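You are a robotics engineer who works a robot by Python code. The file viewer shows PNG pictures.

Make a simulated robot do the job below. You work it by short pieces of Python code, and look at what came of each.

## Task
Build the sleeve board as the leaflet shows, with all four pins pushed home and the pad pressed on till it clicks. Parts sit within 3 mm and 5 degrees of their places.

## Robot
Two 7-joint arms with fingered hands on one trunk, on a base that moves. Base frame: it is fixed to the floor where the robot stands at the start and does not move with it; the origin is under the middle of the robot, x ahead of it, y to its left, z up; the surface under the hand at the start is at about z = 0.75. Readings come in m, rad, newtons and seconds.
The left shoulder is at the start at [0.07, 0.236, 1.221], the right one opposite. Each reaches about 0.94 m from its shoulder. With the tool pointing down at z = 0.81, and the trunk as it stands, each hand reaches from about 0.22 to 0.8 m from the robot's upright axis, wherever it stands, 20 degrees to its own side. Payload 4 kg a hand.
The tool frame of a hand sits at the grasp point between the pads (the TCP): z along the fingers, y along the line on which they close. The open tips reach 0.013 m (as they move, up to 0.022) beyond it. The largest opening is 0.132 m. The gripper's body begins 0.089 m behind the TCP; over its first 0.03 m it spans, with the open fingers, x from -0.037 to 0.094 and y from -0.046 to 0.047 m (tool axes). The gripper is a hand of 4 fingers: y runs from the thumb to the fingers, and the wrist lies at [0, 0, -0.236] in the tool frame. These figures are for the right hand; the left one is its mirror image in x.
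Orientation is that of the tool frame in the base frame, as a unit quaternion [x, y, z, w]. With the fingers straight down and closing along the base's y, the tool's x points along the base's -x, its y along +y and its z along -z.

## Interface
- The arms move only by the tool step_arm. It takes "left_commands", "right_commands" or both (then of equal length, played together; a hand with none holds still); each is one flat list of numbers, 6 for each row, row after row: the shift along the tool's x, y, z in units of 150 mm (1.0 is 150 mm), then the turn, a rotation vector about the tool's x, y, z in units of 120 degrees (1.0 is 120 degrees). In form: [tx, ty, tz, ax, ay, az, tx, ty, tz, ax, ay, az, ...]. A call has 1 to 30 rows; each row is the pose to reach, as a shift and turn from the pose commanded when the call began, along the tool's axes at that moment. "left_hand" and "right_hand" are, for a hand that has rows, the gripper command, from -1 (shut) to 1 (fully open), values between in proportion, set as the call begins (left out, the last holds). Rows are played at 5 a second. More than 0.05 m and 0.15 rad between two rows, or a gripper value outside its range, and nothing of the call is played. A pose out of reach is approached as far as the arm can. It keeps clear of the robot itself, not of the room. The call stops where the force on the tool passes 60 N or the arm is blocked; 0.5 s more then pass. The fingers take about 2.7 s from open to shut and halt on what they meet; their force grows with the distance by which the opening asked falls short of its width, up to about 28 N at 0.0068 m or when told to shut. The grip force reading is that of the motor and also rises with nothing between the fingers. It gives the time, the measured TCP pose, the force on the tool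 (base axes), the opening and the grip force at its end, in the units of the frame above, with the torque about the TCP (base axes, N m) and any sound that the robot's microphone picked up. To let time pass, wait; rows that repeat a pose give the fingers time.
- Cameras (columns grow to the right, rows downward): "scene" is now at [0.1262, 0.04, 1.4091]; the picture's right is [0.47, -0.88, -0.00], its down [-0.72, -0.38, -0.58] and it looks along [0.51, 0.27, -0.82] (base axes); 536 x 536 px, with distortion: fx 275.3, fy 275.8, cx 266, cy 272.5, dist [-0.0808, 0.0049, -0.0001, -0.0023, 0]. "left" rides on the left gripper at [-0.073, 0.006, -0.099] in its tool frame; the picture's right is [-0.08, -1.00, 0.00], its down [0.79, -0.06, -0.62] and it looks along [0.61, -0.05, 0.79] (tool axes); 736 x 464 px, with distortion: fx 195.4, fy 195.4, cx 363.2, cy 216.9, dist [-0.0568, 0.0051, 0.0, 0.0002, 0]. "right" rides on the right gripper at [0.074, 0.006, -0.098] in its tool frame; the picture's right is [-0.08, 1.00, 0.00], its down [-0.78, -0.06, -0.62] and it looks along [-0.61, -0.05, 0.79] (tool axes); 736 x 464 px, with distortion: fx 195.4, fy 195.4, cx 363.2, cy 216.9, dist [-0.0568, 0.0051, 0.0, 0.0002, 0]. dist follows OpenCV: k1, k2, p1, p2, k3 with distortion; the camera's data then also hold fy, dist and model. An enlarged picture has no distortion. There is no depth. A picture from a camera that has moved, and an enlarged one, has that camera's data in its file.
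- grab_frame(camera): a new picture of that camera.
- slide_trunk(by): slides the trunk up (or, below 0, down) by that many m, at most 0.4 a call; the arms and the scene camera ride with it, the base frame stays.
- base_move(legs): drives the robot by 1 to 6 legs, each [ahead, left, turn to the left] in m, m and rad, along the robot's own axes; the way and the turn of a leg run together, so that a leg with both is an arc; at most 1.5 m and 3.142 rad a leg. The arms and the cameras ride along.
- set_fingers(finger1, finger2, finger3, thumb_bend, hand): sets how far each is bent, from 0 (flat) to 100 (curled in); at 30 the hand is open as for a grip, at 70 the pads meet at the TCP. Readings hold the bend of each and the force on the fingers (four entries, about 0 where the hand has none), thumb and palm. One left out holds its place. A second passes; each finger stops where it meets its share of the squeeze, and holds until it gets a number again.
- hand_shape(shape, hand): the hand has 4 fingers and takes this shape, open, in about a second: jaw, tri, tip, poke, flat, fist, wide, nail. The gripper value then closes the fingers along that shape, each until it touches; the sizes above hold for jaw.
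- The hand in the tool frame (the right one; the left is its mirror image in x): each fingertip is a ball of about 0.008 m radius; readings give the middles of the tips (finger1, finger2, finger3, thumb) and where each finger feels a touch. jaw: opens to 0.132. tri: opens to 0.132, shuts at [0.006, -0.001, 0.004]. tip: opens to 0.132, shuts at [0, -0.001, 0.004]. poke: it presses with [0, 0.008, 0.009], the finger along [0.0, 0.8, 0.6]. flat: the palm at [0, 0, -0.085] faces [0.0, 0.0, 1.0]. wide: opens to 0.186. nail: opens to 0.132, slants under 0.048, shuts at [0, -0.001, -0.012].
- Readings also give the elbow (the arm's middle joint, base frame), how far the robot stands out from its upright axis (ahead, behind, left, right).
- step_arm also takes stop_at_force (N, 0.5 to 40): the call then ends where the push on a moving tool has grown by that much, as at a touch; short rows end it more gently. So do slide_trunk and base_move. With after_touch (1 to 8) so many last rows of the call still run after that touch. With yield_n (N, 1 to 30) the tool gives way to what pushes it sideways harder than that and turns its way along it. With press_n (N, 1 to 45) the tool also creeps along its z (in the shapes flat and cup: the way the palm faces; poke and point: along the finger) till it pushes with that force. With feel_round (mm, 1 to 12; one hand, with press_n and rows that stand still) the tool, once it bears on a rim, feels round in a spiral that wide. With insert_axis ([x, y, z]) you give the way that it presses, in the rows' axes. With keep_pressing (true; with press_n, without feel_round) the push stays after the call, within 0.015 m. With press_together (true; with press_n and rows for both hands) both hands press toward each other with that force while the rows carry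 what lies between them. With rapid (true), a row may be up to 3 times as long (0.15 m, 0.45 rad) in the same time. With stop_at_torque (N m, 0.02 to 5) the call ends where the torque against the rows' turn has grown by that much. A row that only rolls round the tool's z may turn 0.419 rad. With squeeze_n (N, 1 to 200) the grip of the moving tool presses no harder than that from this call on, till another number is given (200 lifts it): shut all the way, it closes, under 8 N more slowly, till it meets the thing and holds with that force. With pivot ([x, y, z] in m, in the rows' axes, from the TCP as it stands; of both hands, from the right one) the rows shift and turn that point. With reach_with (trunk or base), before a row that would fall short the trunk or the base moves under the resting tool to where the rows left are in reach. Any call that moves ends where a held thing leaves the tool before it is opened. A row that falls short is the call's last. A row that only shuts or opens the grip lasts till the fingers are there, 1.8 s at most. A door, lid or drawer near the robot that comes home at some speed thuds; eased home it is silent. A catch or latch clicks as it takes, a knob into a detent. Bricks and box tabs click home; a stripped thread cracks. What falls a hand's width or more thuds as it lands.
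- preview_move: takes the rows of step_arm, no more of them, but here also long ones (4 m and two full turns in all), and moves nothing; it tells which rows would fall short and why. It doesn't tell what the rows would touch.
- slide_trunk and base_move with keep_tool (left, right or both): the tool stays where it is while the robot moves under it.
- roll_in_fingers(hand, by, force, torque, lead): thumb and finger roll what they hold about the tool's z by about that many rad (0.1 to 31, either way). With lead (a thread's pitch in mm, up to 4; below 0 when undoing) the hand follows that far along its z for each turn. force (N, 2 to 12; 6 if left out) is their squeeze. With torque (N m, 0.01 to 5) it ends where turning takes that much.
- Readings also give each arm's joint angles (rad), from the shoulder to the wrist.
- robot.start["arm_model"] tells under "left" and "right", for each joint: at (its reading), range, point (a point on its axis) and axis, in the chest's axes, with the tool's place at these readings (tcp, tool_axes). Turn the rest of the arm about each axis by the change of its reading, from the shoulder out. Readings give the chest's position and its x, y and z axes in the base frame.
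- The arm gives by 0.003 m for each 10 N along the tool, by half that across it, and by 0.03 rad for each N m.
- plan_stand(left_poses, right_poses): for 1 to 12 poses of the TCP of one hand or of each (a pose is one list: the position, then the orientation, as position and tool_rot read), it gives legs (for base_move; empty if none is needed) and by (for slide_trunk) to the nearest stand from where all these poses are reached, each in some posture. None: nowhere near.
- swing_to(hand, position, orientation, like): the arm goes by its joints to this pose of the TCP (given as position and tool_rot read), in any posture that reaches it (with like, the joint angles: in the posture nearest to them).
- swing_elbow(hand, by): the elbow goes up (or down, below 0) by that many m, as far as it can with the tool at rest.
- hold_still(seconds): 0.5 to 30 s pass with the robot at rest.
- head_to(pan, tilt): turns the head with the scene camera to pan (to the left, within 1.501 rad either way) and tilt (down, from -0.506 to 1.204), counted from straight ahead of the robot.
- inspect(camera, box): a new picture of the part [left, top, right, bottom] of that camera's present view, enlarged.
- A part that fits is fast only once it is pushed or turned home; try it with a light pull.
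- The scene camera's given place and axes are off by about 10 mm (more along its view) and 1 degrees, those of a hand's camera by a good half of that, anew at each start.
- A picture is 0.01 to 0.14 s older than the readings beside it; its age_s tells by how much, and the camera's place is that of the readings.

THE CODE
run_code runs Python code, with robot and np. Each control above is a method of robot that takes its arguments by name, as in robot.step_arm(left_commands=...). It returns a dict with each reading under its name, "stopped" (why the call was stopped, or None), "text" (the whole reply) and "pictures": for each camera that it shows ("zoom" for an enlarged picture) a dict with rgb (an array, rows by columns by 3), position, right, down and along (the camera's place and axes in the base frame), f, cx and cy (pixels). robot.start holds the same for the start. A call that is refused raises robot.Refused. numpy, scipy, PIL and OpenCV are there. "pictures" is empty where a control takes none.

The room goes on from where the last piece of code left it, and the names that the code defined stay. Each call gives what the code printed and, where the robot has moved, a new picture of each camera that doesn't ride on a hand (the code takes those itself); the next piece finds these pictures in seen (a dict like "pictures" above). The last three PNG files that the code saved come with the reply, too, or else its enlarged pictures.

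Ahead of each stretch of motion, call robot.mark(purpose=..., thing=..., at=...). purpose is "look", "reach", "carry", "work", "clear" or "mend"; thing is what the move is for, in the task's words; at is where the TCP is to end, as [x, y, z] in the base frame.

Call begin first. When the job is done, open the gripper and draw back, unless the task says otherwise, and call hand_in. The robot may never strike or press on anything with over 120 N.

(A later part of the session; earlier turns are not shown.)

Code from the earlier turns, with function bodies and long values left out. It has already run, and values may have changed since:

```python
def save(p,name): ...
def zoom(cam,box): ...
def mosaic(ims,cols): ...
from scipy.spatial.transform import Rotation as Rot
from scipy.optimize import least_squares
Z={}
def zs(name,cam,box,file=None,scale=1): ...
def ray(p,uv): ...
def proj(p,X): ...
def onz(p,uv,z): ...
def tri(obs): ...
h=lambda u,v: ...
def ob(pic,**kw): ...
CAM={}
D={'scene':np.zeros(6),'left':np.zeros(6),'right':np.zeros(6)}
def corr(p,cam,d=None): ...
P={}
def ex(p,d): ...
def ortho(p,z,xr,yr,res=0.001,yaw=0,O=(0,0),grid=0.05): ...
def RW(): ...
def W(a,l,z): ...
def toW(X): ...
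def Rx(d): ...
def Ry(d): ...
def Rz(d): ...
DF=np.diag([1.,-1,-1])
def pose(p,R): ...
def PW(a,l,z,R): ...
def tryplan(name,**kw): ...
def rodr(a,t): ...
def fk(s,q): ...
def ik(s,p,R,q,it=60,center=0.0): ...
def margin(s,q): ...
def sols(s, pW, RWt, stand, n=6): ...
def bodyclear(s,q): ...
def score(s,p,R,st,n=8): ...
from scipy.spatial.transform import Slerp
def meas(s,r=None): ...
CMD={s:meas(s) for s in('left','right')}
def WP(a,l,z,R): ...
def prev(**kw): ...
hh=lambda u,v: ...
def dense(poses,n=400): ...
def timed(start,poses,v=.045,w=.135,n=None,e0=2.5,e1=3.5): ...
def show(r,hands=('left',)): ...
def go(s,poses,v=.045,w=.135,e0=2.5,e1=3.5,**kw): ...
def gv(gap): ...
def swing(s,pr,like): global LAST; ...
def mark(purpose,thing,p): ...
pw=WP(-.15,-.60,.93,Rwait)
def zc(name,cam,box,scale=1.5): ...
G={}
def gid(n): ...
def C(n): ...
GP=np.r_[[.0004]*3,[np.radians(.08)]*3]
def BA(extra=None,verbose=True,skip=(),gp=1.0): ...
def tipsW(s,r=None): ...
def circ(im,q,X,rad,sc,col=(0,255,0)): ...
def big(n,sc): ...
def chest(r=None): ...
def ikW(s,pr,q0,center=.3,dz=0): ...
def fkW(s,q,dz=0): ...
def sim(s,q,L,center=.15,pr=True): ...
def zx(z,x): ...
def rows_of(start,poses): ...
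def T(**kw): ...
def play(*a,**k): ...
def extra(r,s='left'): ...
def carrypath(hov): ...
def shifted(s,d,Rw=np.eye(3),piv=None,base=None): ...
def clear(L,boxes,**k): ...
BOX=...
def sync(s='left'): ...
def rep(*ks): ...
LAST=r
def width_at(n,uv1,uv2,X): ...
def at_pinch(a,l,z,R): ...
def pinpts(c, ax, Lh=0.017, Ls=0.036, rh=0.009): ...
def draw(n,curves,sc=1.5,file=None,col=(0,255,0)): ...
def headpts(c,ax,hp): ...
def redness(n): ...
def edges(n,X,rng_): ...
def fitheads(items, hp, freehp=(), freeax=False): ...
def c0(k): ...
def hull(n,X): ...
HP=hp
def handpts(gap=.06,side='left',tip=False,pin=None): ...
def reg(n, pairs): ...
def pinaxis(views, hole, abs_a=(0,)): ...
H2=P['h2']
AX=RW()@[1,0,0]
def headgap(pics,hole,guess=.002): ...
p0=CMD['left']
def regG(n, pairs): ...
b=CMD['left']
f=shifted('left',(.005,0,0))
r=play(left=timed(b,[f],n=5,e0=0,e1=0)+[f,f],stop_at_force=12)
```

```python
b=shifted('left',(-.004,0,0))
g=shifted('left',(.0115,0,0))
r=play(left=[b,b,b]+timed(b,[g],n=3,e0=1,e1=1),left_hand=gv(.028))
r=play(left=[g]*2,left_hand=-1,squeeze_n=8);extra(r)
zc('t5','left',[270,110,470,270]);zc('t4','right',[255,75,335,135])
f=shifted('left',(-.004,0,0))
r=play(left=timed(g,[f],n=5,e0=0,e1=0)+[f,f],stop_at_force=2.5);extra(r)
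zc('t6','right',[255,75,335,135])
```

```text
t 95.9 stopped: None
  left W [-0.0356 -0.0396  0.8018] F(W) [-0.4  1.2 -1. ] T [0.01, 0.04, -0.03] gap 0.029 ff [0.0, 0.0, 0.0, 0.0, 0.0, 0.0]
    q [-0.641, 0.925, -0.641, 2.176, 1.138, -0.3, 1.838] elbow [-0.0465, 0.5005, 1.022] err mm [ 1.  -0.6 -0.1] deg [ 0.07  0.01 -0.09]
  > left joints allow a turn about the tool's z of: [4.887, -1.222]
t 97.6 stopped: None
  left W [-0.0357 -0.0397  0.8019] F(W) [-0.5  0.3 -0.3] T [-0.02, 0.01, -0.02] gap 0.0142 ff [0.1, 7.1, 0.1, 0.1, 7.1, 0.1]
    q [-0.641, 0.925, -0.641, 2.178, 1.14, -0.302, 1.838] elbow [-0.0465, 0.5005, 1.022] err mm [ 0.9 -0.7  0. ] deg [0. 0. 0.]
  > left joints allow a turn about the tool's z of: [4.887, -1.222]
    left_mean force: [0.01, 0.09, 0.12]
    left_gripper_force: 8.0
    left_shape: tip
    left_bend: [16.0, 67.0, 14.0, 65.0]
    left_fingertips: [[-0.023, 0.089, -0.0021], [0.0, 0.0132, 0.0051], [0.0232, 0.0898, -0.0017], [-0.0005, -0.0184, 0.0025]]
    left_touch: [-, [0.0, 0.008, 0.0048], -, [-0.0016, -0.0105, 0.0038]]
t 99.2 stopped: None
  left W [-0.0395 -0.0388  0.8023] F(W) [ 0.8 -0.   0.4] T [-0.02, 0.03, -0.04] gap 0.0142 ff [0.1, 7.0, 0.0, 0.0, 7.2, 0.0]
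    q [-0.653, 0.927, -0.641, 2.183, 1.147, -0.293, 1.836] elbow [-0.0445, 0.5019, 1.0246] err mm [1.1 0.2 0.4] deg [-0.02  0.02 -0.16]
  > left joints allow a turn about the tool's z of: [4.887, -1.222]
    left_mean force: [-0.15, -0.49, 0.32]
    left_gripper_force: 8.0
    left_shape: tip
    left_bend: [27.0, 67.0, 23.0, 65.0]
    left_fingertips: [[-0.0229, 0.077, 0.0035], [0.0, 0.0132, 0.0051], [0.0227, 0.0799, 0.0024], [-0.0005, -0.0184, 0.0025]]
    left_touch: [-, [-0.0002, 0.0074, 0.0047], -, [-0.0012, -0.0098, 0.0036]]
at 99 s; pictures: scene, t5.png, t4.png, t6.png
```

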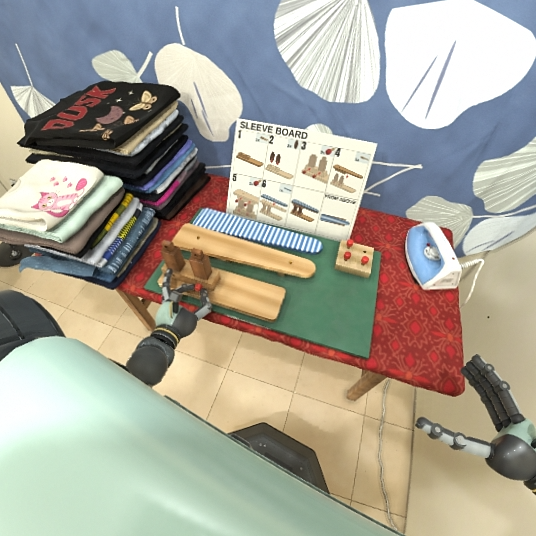

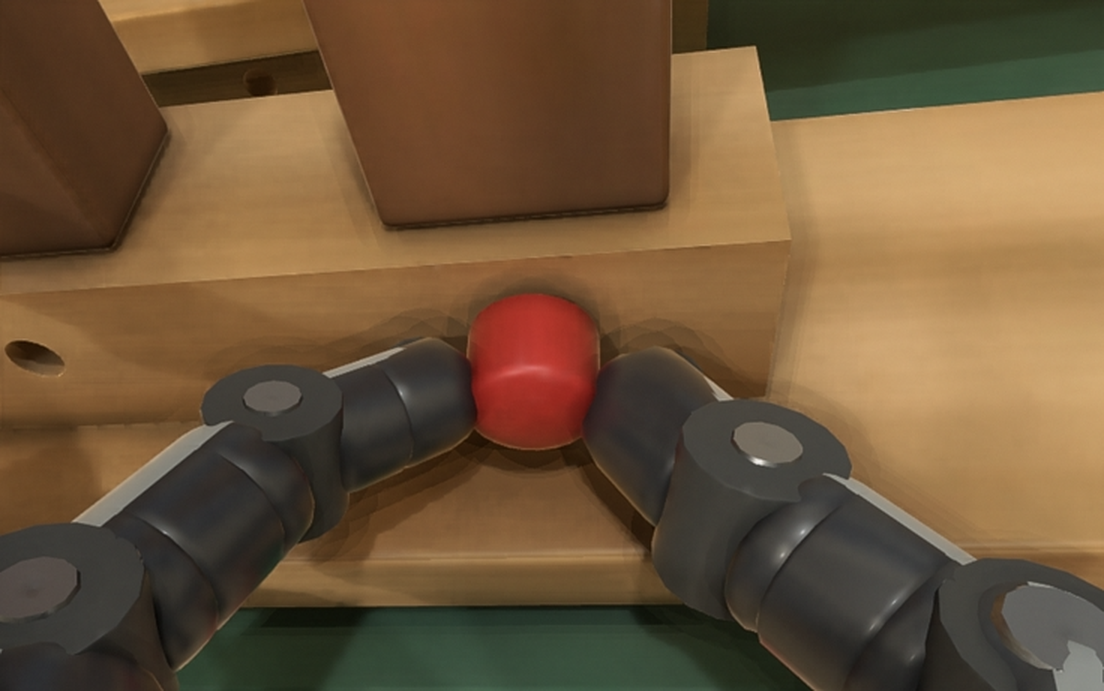

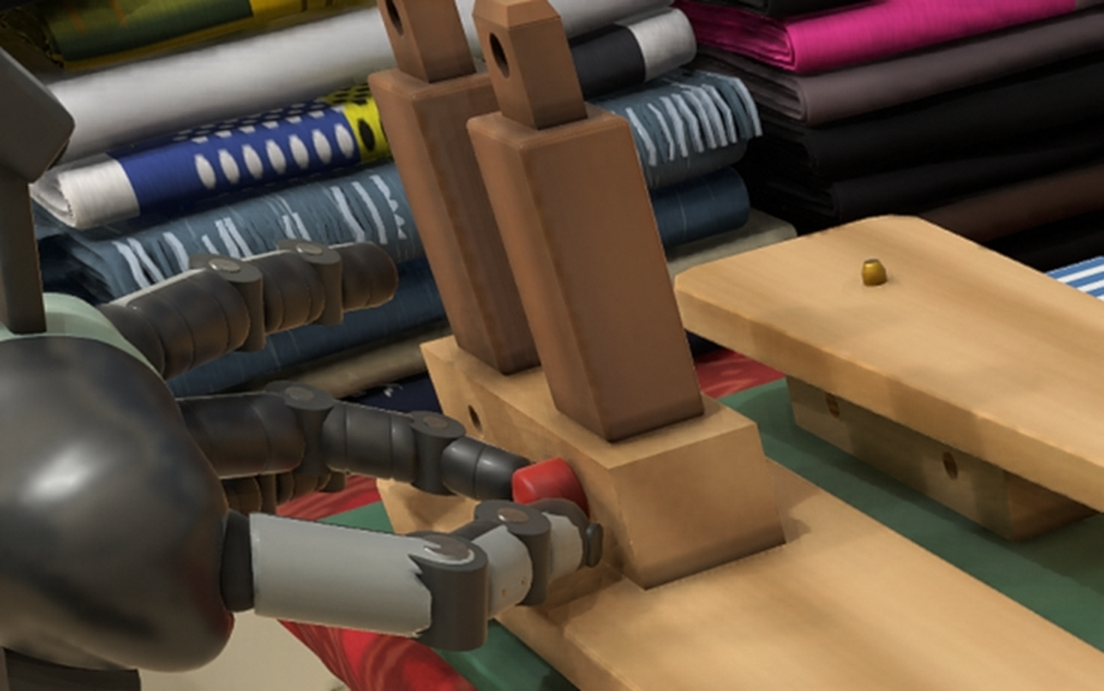

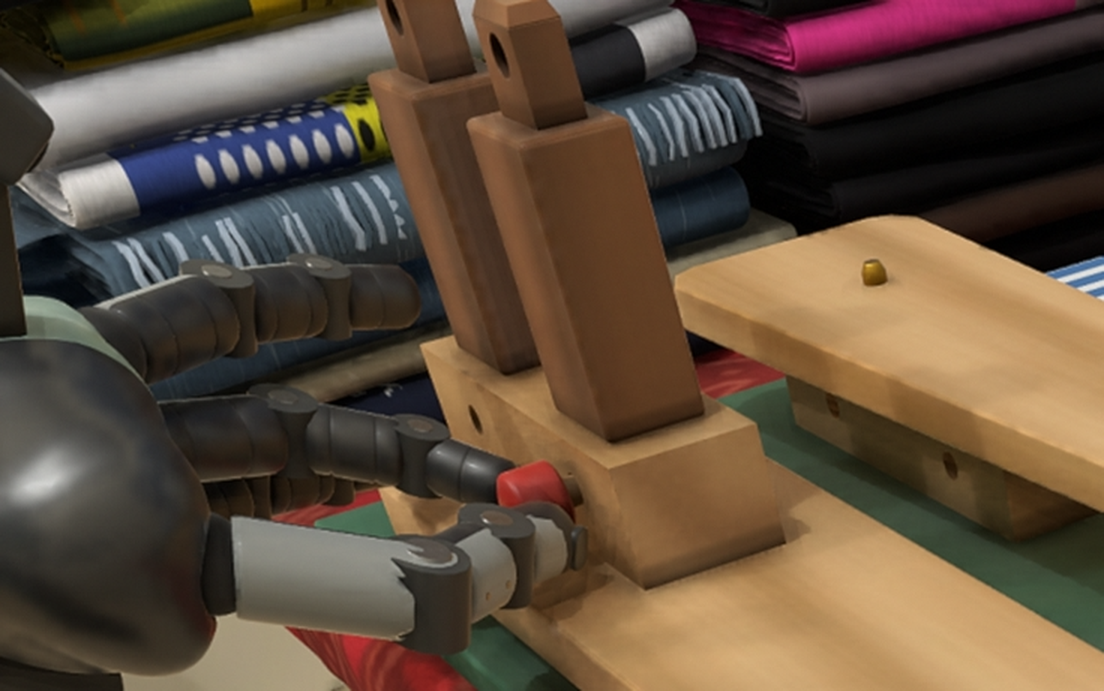

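```python
sync('right');qr=np.array(LAST['right_joint angles'])
def rtool(az,tilt,roll):
    return Rz(az)@Ry(-tilt)@DF@Rz(roll)
for nm,Rh in(('camtop',rtool(65,30,0)),('camleft',rtool(65,25,-90)),('camright',rtool(65,25,90))):
    print(nm,'z',Rh[:,2].round(2),'x',Rh[:,0].round(2),'y',Rh[:,1].round(2))
    hp_=WP(0,-.14,.81,Rh);mid=(W(-.06,-.36,.92),Slerp([0,1],Rot.from_matrix([CMD['right'][1],hp_[1]]))(.55).as_matrix())
    L=timed(CMD['right'],[mid,hp_]);print(len(L),prev(right=L)['text'].split('\n')[0],clear(L,BOX,gap=.05,side='right'))
    qq=sim('right',qr,L,pr=False);print(qq[-1].round(2),[round(margin('right',q),2) for q in qq[::3]],np.array([fkW('right',q)[2][3] for q in qq]).min(0))
```

```text
camtop z [ 0.21  0.45 -0.87] x [0.37 0.78 0.5 ] y [ 0.91 -0.42  0.  ]
15 every row is in reach {'post1': (0.1314, 14, 22), 'block': (0.0396, 14, 15), 'plate': (0.0012, 14, 0), 'board': (0.0225, 14, 11), 'pins': (0.1875, 9, 1), 'iron': (0.2142, 4, 1), 'stack': (0.3005, 14, 22), 'table': (0.0242, 14, 0), 'post2': (0.0535, 14, 22)}
[ 0.77 -0.22 -1.02  1.29 -1.2  -0.88  2.67] [np.float64(0.26), np.float64(0.13), np.float64(0.2), np.float64(0.09), np.float64(0.22)] [-0.0593 -0.4569  0.9312]
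camleft z [ 0.18  0.38 -0.91] x [-0.91  0.42  0.  ] y [0.38 0.82 0.42]
17 every row is in reach {'post1': (0.1059, 16, 11), 'block': (0.0175, 16, 10), 'plate': (-0.0016, 16, 15), 'board': (0.0308, 16, 0), 'pins': (0.2027, 10, 1), 'iron': (0.2069, 5, 1), 'stack': (0.2769, 16, 11), 'table': (0.0214, 16, 15), 'post2': (0.0259, 16, 11)}
[ 1.09 -0.23 -1.39  1.22 -1.17 -0.54  1.45] [np.float64(0.27), np.float64(0.23), np.float64(0.28), np.float64(0.16), np.float64(0.18), np.float64(0.2)] [-0.0578 -0.4794  0.9616]
camright z [ 0.18  0.38 -0.91] x [ 0.91 -0.42  0.  ] y [-0.38 -0.82 -0.42]
16 right hand would fall short: row 7, 8, 9, 10, 11, 12, 13, 14, 15, 16 (row 7: joint 4, 5, 7 at its end (1 is at the shoulder); short by 0.032 m and 0.122 rad; another posture of the arm reaches the last pose; with reach_with the robot looks for a place from which the rows are in reach) {'post1': (0.1146, 15, 16), 'block': (0.0266, 15, 15), 'plate': (-0.0015, 15, 0), 'board': (0.0505, 15, 15), 'pins': (0.1934, 14, 22), 'iron': (0.2155, 5, 11), 'stack': (0.2856, 15, 16), 'table': (0.0215, 15, 0), 'post2': (0.0346, 15, 16)}
[ 0.24 -0.4  -0.7   1.45 -0.43 -1.46  3.  ] [np.float64(0.25), np.float64(0.05), np.float64(0.0), np.float64(0.13), np.float64(0.01), np.float64(0.0)] [-0.0629 -0.4514  0.8704]
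at 99 s; pictures: scene
```

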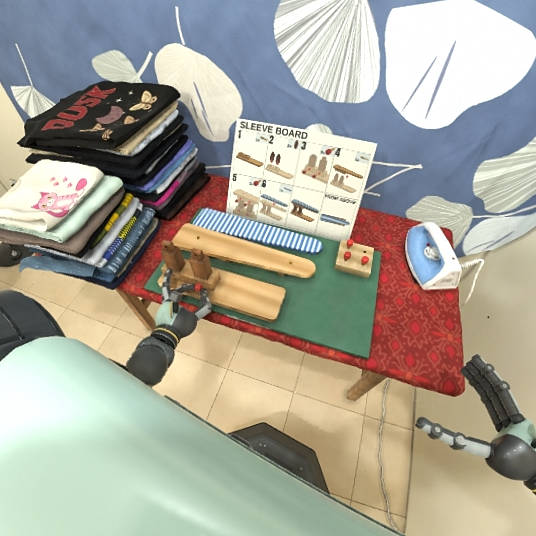

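```python
Rh=rtool(68,28,-90);hp_=WP(0.0,-.145,.812,Rh)
mid=(W(-.05,-.35,.90),Slerp([0,1],Rot.from_matrix([CMD['right'][1],hp_[1]]))(.35).as_matrix())
LR=timed(CMD['right'],[mid,hp_]);print(len(LR),prev(right=LR)['text'].split('\n')[0],clear(LR,BOX,gap=.02,side='right'))
qq=sim('right',qr,LR,pr=False);E=np.array([fkW('right',q)[2][3] for q in qq]);wall=-.62+.185*E[:,0];print('wall margin',(E[:,1]-.078-wall).round(3))
if (E[:,1]-.078-wall).min()>.04:
    sync();p0=CMD['left'];b=shifted('left',(-.02,0,0))
    mark('reach','base, to hold it down',hp_[0])
    r=play(left=[p0]+timed(p0,[b],n=5,e0=2,e1=2),right=LR,left_hand=gv(.027),right_hand=-1);extra(r,'right');print(r['stands out'])
    zc('t5','left',[270,110,560,290]);zc('t7','scene',[150,240,270,340],2)
```

```text
19 every row is in reach {'post1': (0.125, 18, 11), 'block': (0.035, 18, 11), 'plate': (0.006, 18, 15), 'board': (0.0363, 18, 0), 'pins': (0.1885, 9, 1), 'iron': (0.2063, 5, 2), 'stack': (0.296, 18, 11), 'table': (0.029, 18, 15), 'post2': (0.045, 18, 11)}
wall margin [0.098 0.094 0.089 0.088 0.094 0.105 0.122 0.137 0.151 0.168 0.187 0.207 0.229 0.252 0.276 0.3   0.317 0.327 0.33 ]
t 104.2 stopped: None
  left W [-0.0607 -0.0384  0.8022] F(W) [-0.7 -0.5 -0.8] T [0.02, 0.0, -0.04] gap 0.0258 ff [0.0, 0.0, 0.1, 0.1, 0.0, 0.0]
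    q [-0.705, 0.922, -0.656, 2.203, 1.185, -0.244, 1.815] elbow [-0.0583, 0.4988, 1.0327] err mm [-1.2  0.4 -0.1] deg [-0.03  0.09 -0.16]
  right W [-0.0007 -0.1458  0.8115] F(W) [ 0.7 -0.8 -0.2] T [-0.01, 0.0, 0.02] gap 0.0027 ff [0.0, 0.0, 0.0, 0.0, 0.1, 0.0]
    q [0.918, -0.185, -1.182, 1.297, -1.229, -0.705, 1.251] elbow [0.3444, -0.1425, 1.0246] err mm [-0.7 -0.8 -0.5] deg [ 0.07 -0.   -0.08]
  > left joints allow a turn about the tool's z of: [4.887, -1.222]
  > right joints allow a turn about the tool's z of: [1.047, -4.887]
    right_gripper_force: 0.0
    right_shape: jaw
    right_bend: [71.0, 71.0, 71.0, 67.0]
    right_fingertips: [[0.0226, 0.006, 0.0041], [0.0004, 0.0066, 0.0048], [-0.0228, 0.0057, 0.0056], [-0.0001, -0.0146, 0.0042]]
[0.521, 0.288, 0.585, 0.3]
at 104 s; pictures: scene, t5.png, t7.png
```

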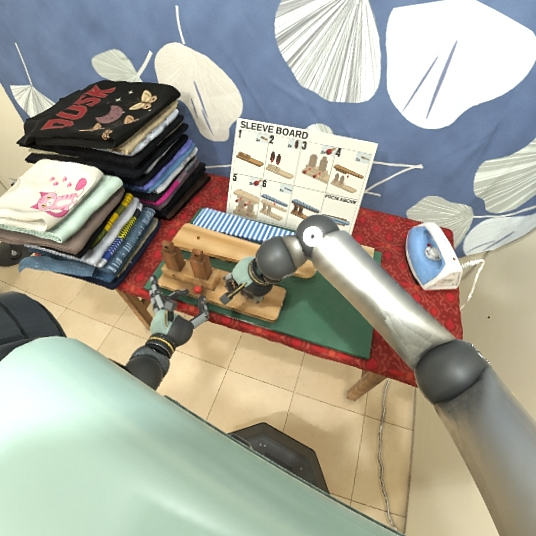

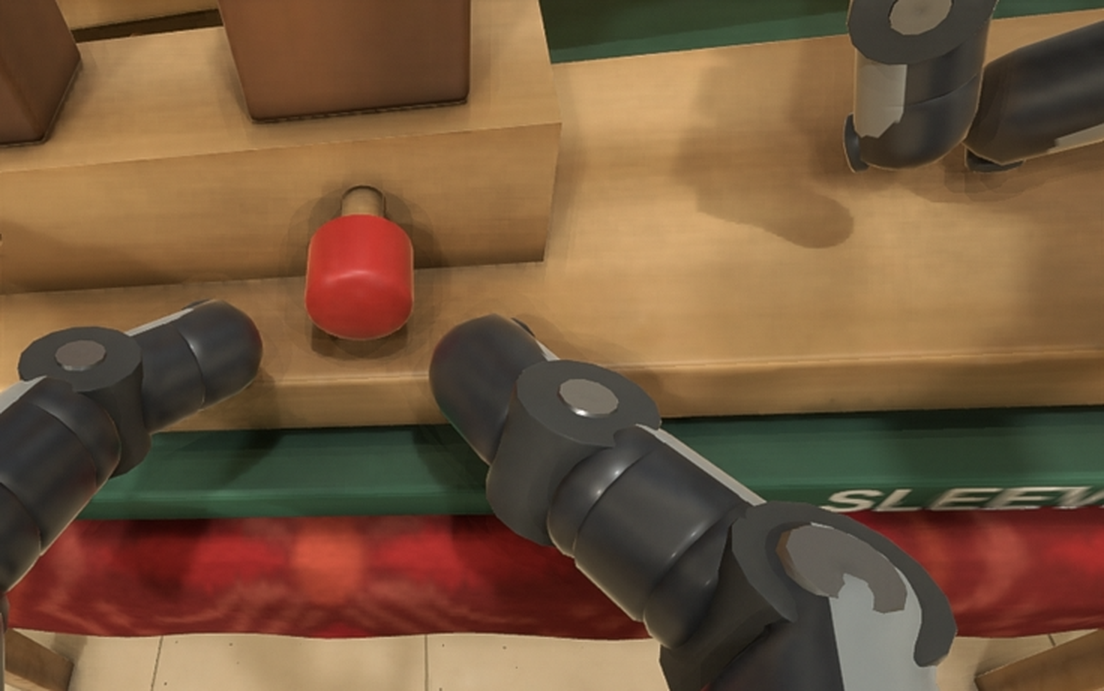

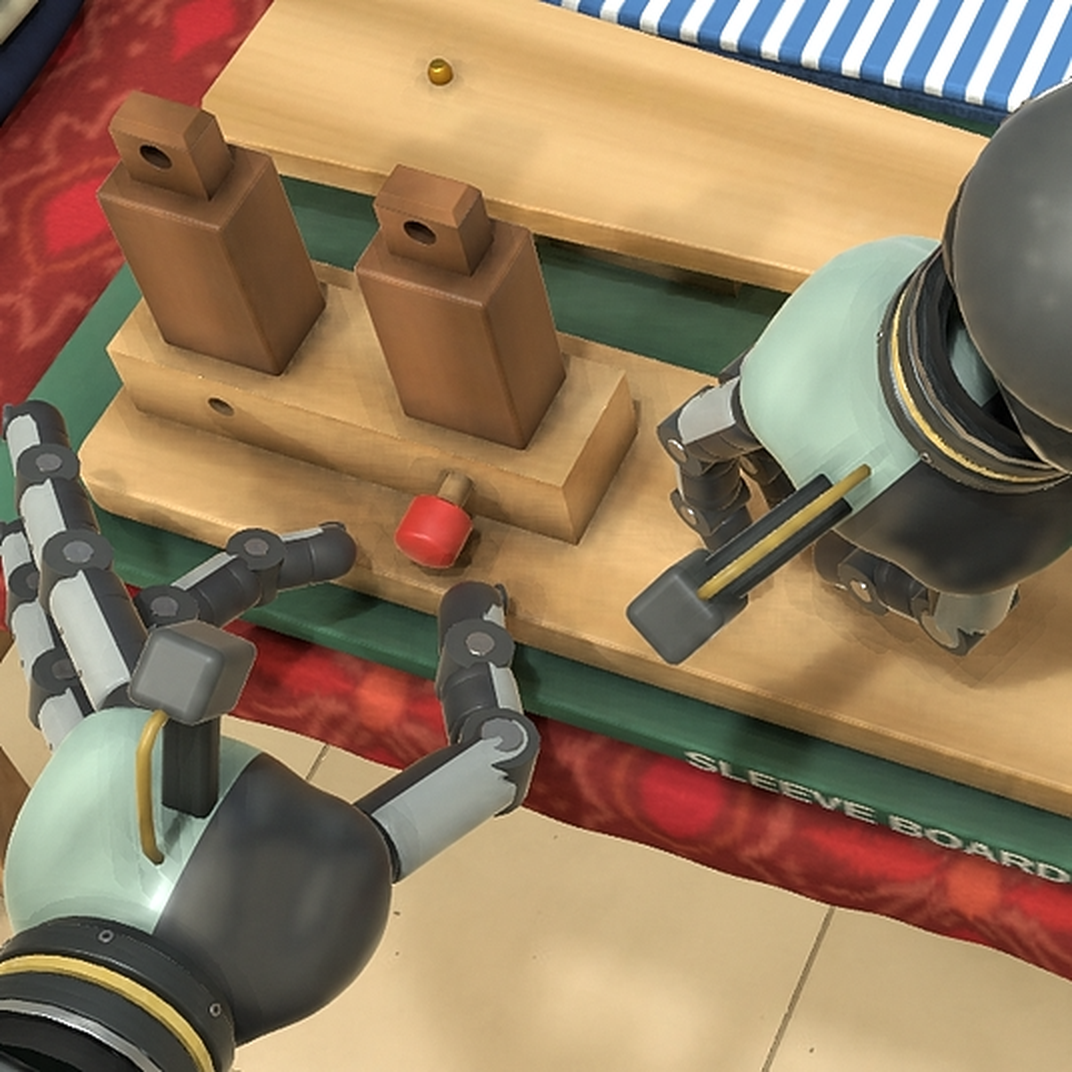

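```python
sync('right');pr0=CMD['right'];d_=shifted('right',(0,0,-.006));axd=[float(x) for x in pr0[1].T@[0,0,-1]]
mark('work','base held down, first pin pushed home',d_[0])
r=play(right=timed(pr0,[d_],n=2,e0=0,e1=0)+[d_]*5,press_n=25,keep_pressing=True,insert_axis=axd);extra(r,'right')
```

```text
t 105.8 stopped: None
  right W [ 0.0001 -0.141   0.7948] F(W) [ 2.1  3.3 25.4] T [-0.11, -0.01, 0.04] gap 0.0001 ff [12.2, 0.1, 12.9, 0.1, 0.1, 0.0]
    q [0.895, -0.182, -1.21, 1.264, -1.147, -0.696, 1.182] elbow [0.337, -0.1456, 1.0172] err mm [  0.8   4.7 -10.7] deg [ 0.53 -0.26 -0.02]
  > right joints allow a turn about the tool's z of: [1.047, -5.061]
    right_mean force: [1.38, 2.37, 17.63]
    right_still pressing with: 25
    right_gripper_force: 28.1
    right_shape: jaw
    right_bend: [77.0, 68.0, 77.0, 75.0]
    right_fingertips: [[0.0221, -0.0065, -0.0007], [0.0006, 0.0098, 0.0071], [-0.0236, -0.0073, -0.0006], [0.0002, 0.0025, -0.0006]]
    right_touch: [[0.0226, -0.009, 0.0067], -, [-0.0229, -0.0102, 0.0084], -]
at 106 s; pictures: scene
```

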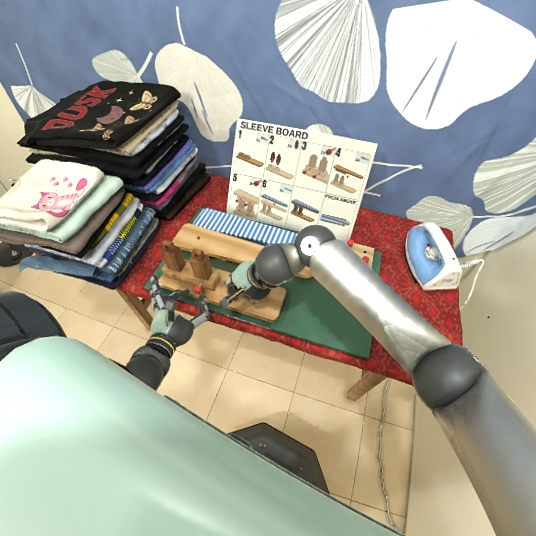

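```python
zc('t4','left',[270,110,560,290]);print('hole before',toW(onz(C('t5'),hh(362,205),.802)))
sync();b=CMD['left'];f=shifted('left',(.011,0,0));axa=[float(x) for x in b[1].T@AX]
r=play(left=[b,b,b]+timed(b,[f],n=4,e0=0,e1=0),left_hand=-1,stop_at_force=5)
b=CMD['left']
r=play(left=[b]*7,press_n=15,insert_axis=axa);extra(r);show(r,('right',))
zc('t6','left',[270,110,560,290]);zc('t7','scene',[150,240,270,340],2)
```

```text
hole before [-0.0189 -0.0411  0.802 ]
t 109.3 stopped: None
  left W [-0.0492 -0.0391  0.8037] F(W) [-1.9 -0.4  0.5] T [0.01, -0.06, 0.04] gap 0.0 ff [0.0, 0.0, 0.1, 0.0, 0.0, 0.1]
    q [-0.677, 0.92, -0.646, 2.194, 1.162, -0.271, 1.82] elbow [-0.0506, 0.4999, 1.0278] err mm [-0.2 -0.4  2.2] deg [ 0.02 -0.18  0.14]
  > left joints allow a turn about the tool's z of: [4.887, -1.222]
t 110.8 stopped: None
  left W [-0.0482 -0.0403  0.8025] F(W) [-15.7  -0.6   4.8] T [0.02, -0.02, -0.05] gap 0.0 ff [0.0, 16.1, 0.0, 0.0, 16.1, 0.1]
    q [-0.672, 0.922, -0.642, 2.192, 1.154, -0.279, 1.827] elbow [-0.0527, 0.4982, 1.0287] err mm [ 0.8 -1.7  1. ] deg [-0.16  0.01  0.03]
  > left joints allow a turn about the tool's z of: [4.887, -1.222]
    left_mean force: [-11.97, -2.21, 3.4]
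    left_gripper_force: 8.0
    left_shape: tip
    left_bend: [27.0, 71.0, 26.0, 70.0]
    left_fingertips: [[-0.0228, 0.077, 0.0035], [-0.0006, 0.0061, 0.0058], [0.0231, 0.0778, 0.0042], [0.0003, -0.007, 0.0024]]
    left_touch: [-, [-0.0032, 0.0023, 0.0099], -, [-0.0027, -0.0042, 0.0099]]
t 110.8 stopped: None
  right W [-0.0001 -0.1415  0.7947] F(W) [ 5.2  3.1 25.1] T [-0.09, -0.03, 0.0] gap 0.0001 ff [12.1, 0.0, 12.6, 0.0, 0.0, 0.0]
    q [0.895, -0.182, -1.211, 1.258, -1.141, -0.695, 1.178] elbow [0.337, -0.1456, 1.0172] err mm [-0.2 -0.5 -0.1] deg [ 0.07 -0.25 -0.07]
  > left joints allow a turn about the tool's z of: [4.887, -1.222]
at 111 s; pictures: scene, t4.png, t6.png, t7.png
```

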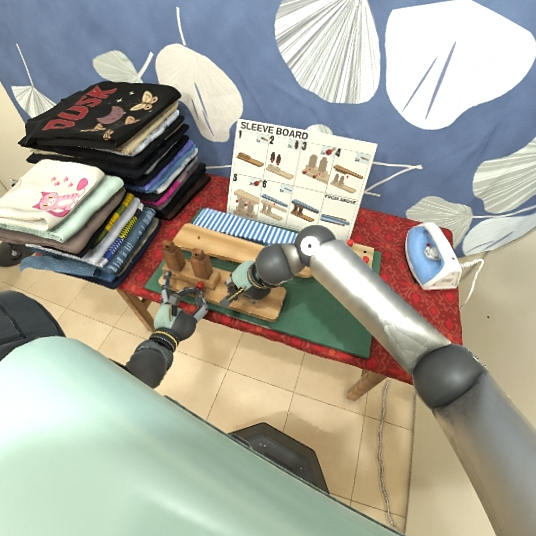

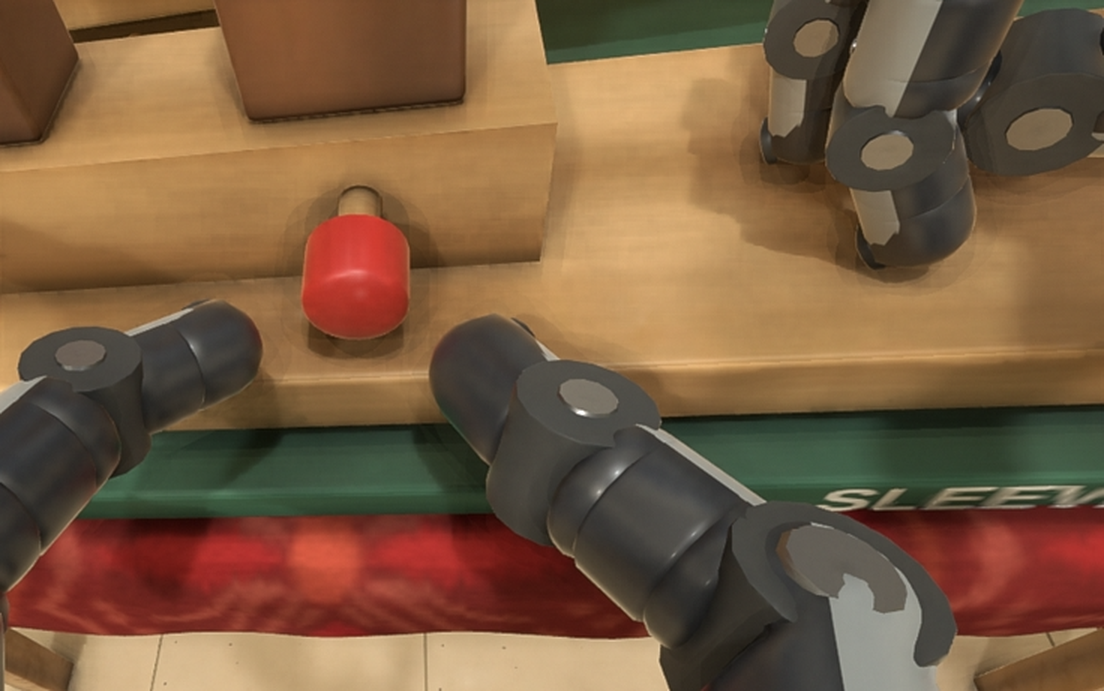

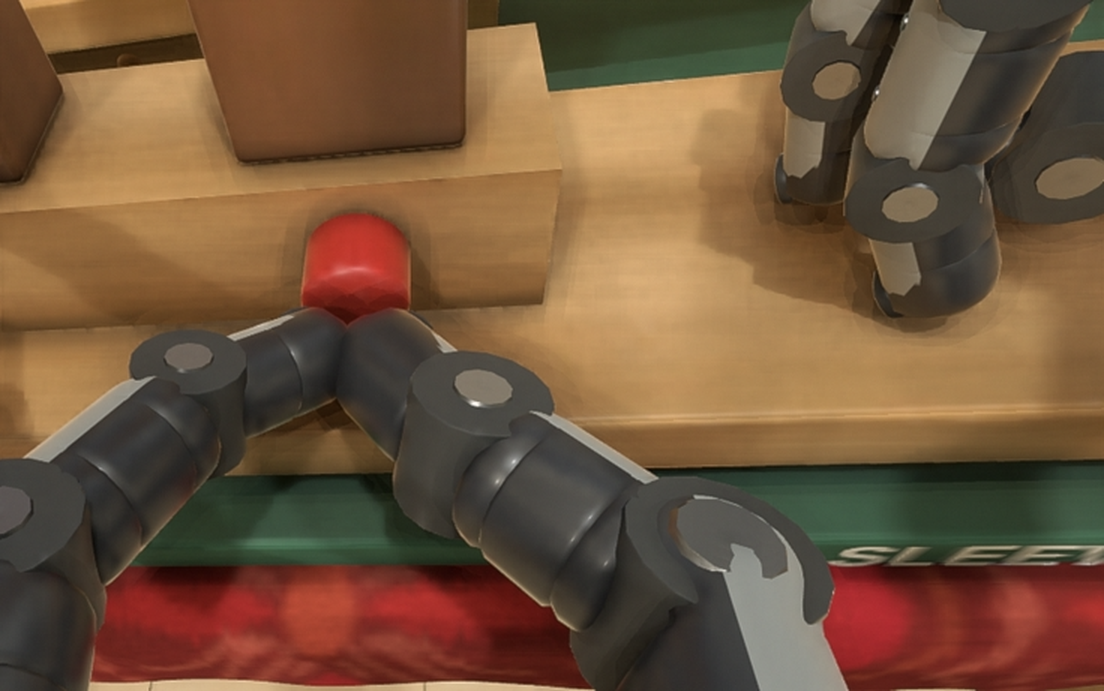

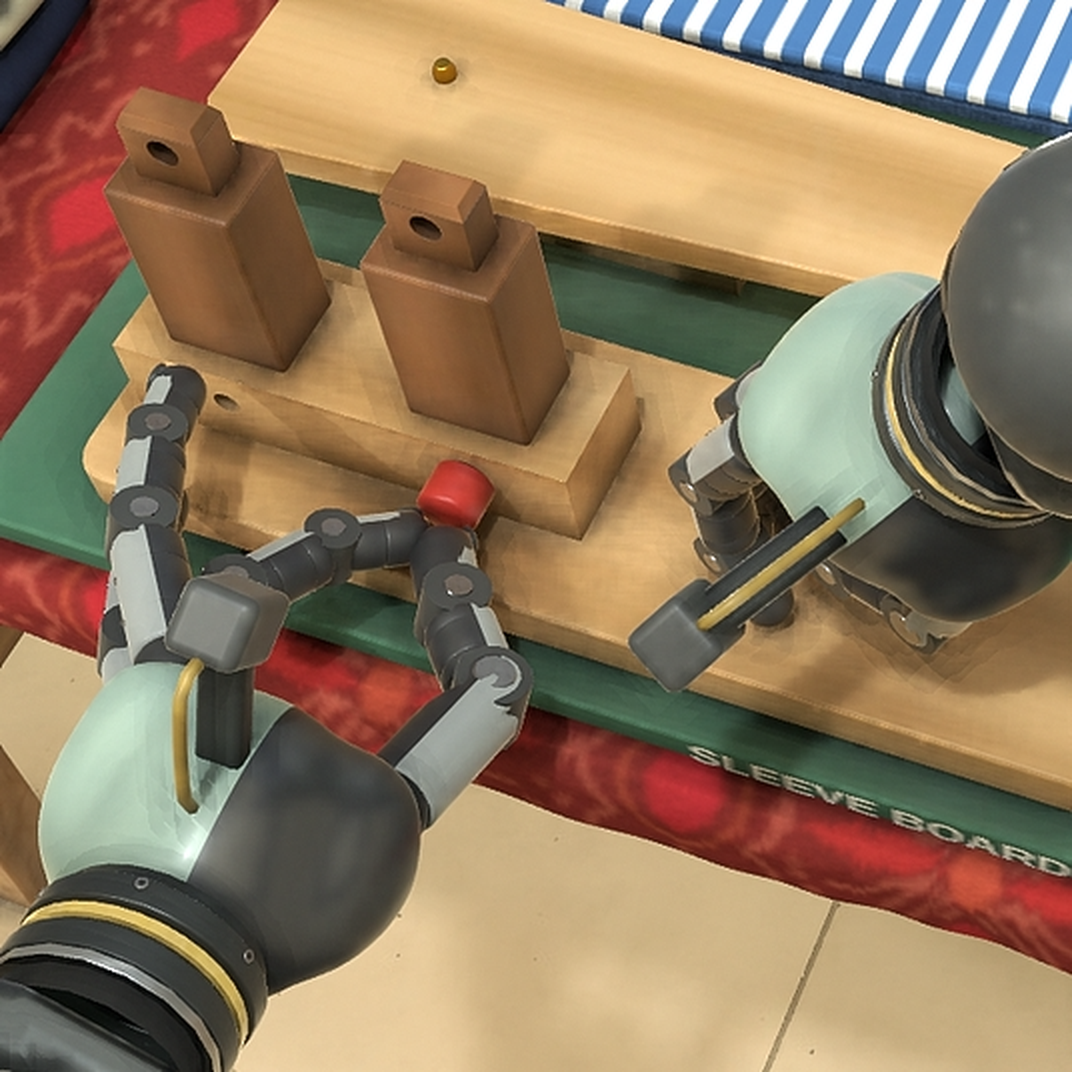

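```python
CMD['left']=shifted('left',(.0045,0,-.0007))   # commanded pose lies this much ahead of the measured one under the push
b=shifted('left',(-.009,0,0))
r=play(left=timed(CMD['left'],[b],n=2,e0=0,e1=0)+[b],left_hand=gv(.028));sync()
w=toW(CMD['left'][0]);g=shifted('left',(-.0352-w[0],-.0397-w[1],.8019-w[2]))
r=play(left=timed(CMD['left'],[g],n=4,e0=1,e1=1),quiet=True)
r=play(left=[g]*2,left_hand=-1,squeeze_n=8);extra(r)
zc('t4','left',[270,110,470,270])
f=shifted('left',(-.003,0,0))
r=play(left=timed(g,[f],n=4,e0=0,e1=0)+[f,f],stop_at_force=3);extra(r)
zc('t6','left',[270,110,470,270])
```

```text
t 111.8 stopped: None
  left W [-0.0501 -0.039   0.8019] F(W) [ 0.  -0.4 -0.7] T [-0.01, 0.04, -0.01] gap 0.0287 ff [0.0, 0.0, 0.0, 0.0, 0.0, 0.0]
    q [-0.681, 0.918, -0.642, 2.192, 1.161, -0.267, 1.82] elbow [-0.0513, 0.4991, 1.0294] err mm [2.6 1.3 0.1] deg [ 0.19 -0.09  0.13]
  > left joints allow a turn about the tool's z of: [4.887, -1.222]
t 114.8 stopped: None
  left W [-0.0356 -0.0397  0.8018] F(W) [-0.1 -0.1  0.9] T [0.03, 0.0, 0.02] gap 0.0172 ff [0.0, 6.1, 0.0, 0.1, 6.1, 0.0]
    q [-0.646, 0.915, -0.628, 2.18, 1.131, -0.3, 1.829] elbow [-0.0452, 0.502, 1.0249] err mm [-0.4 -0.  -0.1] deg [-0.02  0.02 -0.16]
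  > left joints allow a turn about the tool's z of: [4.887, -1.222]
    left_mean force: [-0.06, 0.05, 0.05]
    left_gripper_force: 7.9
    left_shape: tip
    left_bend: [13.0, 67.0, 14.0, 64.0]
    left_fingertips: [[-0.0228, 0.0907, -0.0027], [-0.0003, 0.0136, 0.0045], [0.0232, 0.0906, -0.0026], [0.0, -0.017, 0.0036]]
    left_touch: [-, [-0.0003, 0.0078, 0.0042], -, [0.0011, -0.0097, 0.0026]]
t 116.1 stopped: None
  left W [-0.0378 -0.039   0.8029] F(W) [1.8 0.2 0.2] T [0.01, 0.01, -0.02] gap 0.0168 ff [0.0, 6.2, 0.0, 0.0, 6.1, 0.1]
    q [-0.654, 0.916, -0.63, 2.185, 1.136, -0.295, 1.826] elbow [-0.0481, 0.5014, 1.0229] err mm [0.4 0.7 1. ] deg [-0.09  0.01 -0.07]
  > left joints allow a turn about the tool's z of: [4.887, -1.222]
    left_mean force: [-0.06, 0.2, 0.11]
    left_gripper_force: 7.9
    left_shape: tip
    left_bend: [25.0, 67.0, 25.0, 64.0]
    left_fingertips: [[-0.0233, 0.0781, 0.0032], [-0.0003, 0.0136, 0.0045], [0.0228, 0.0793, 0.0033], [0.0, -0.017, 0.0036]]
    left_touch: [-, [0.0002, 0.0083, 0.0042], -, [-0.0003, -0.0107, 0.0043]]
at 116 s; pictures: scene, t4.png, t6.png
```

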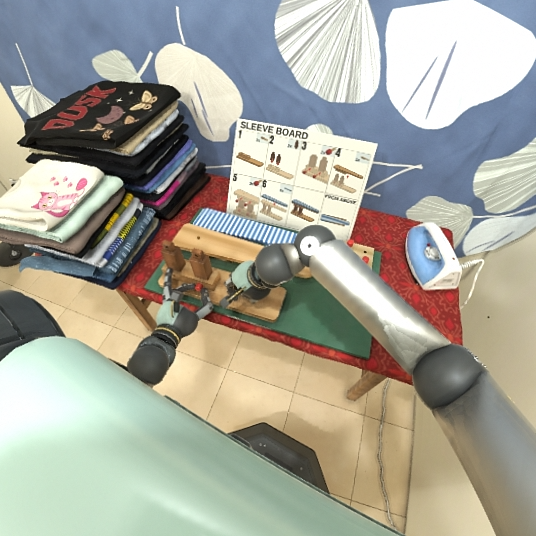

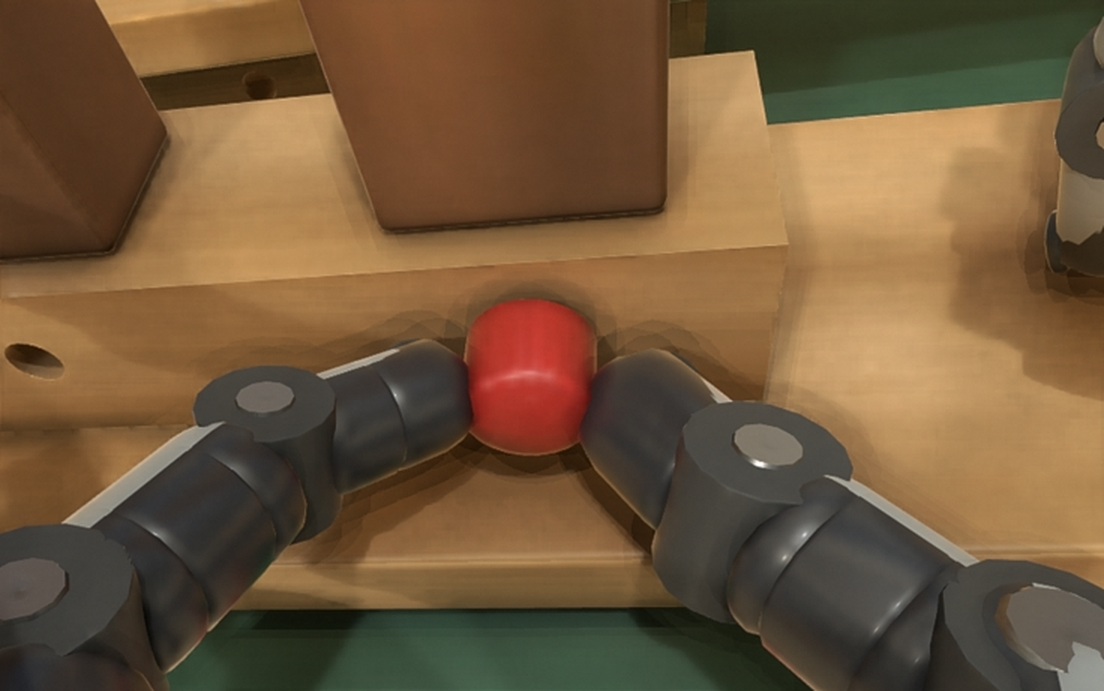

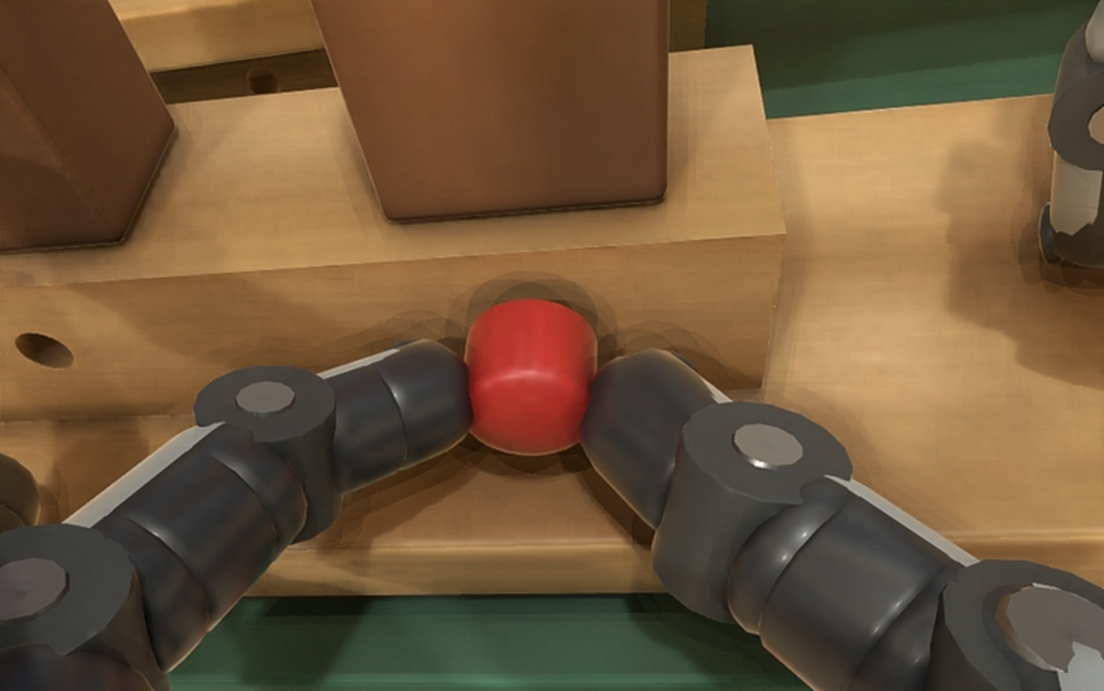

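```python
g=shifted('left',(.0045,0,0))
r=play(left=timed(CMD['left'],[g],n=5,e0=0,e1=0)+[g],stop_at_force=4);extra(r)
p0=CMD['left']
mark('clear','first pin and base',W(-.085,-.045,.815))
LL=[p0,p0,p0]+timed(p0,[shifted('left',(-.02,0,.001)),shifted('left',(-.05,-.005,.012))],v=.015,e0=2,e1=2)
pr0=CMD['right'];up=shifted('right',(0,-.005,.03))
LR=timed(pr0,[up,mid,pw],e0=3,e1=3);print(len(LR),prev(right=LR)['text'].split('\n')[0])
r=play(left=LL,right=LR,left_hand=gv(.03));print(r['stands out']);sync();sync('right')
zc('a1','left',[200,90,470,250]);zc('a2','right',[255,75,335,135]);zc('a3','scene',[155,245,225,315],2)
```

```text
t 117.6 stopped: None
  left W [-0.0346 -0.0415  0.8011] F(W) [-0.7  1.2 -0.1] T [0.0, 0.02, 0.0] gap 0.017 ff [0.1, 7.0, 0.1, 0.0, 6.0, 0.0]
    q [-0.642, 0.913, -0.628, 2.18, 1.127, -0.302, 1.827] elbow [-0.0456, 0.4999, 1.0237] err mm [-0.9 -1.8 -0.8] deg [-0.02  0.02 -0.16]
  > left joints allow a turn about the tool's z of: [4.887, -1.222]
    left_gripper_force: 8.0
    left_shape: tip
    left_bend: [26.0, 67.0, 25.0, 65.0]
    left_fingertips: [[-0.023, 0.0782, 0.0044], [-0.0003, 0.0136, 0.0045], [0.0226, 0.0786, 0.0037], [0.0, -0.017, 0.0036]]
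    left_touch: [-, [0.0003, 0.0084, 0.0046], -, [-0.0001, -0.0104, 0.0034]]
19 every row is in reach
t 122.5 stopped: None
  left W [-0.0828 -0.0453  0.8136] F(W) [-0.8  0.6  0.5] T [-0.01, -0.01, -0.02] gap 0.0315 ff [0.0, 0.0, 0.0, 0.0, 0.0, 0.0]
    q [-0.771, 0.908, -0.66, 2.264, 1.22, -0.199, 1.758] elbow [-0.0708, 0.4951, 1.0383] err mm [ 0.9 -0.6 -0.3] deg [-0.02  0.02 -0.16]
  right W [-0.1515 -0.5986  0.9206] F(W) [-0.4 -0.6  0.4] T [-0.01, -0.01, 0.01] gap 0.0001 ff [0.0, 0.0, 0.0, 0.0, 0.0, 0.1]
    q [-0.682, 0.75, 0.419, 2.225, -0.881, 0.456, 2.122] elbow [-0.0612, -0.4829, 1.0083] err mm [ 0.8 -3.1 -9.4] deg [-0.55  0.35  0.18]
  > left joints allow a turn about the tool's z of: [4.712, -1.222]
  > right joints allow a turn about the tool's z of: [0.873, -5.236]
[0.396, 0.288, 0.578, 0.559]
at 126 s; pictures: scene, a1.png, a2.png, a3.png
```

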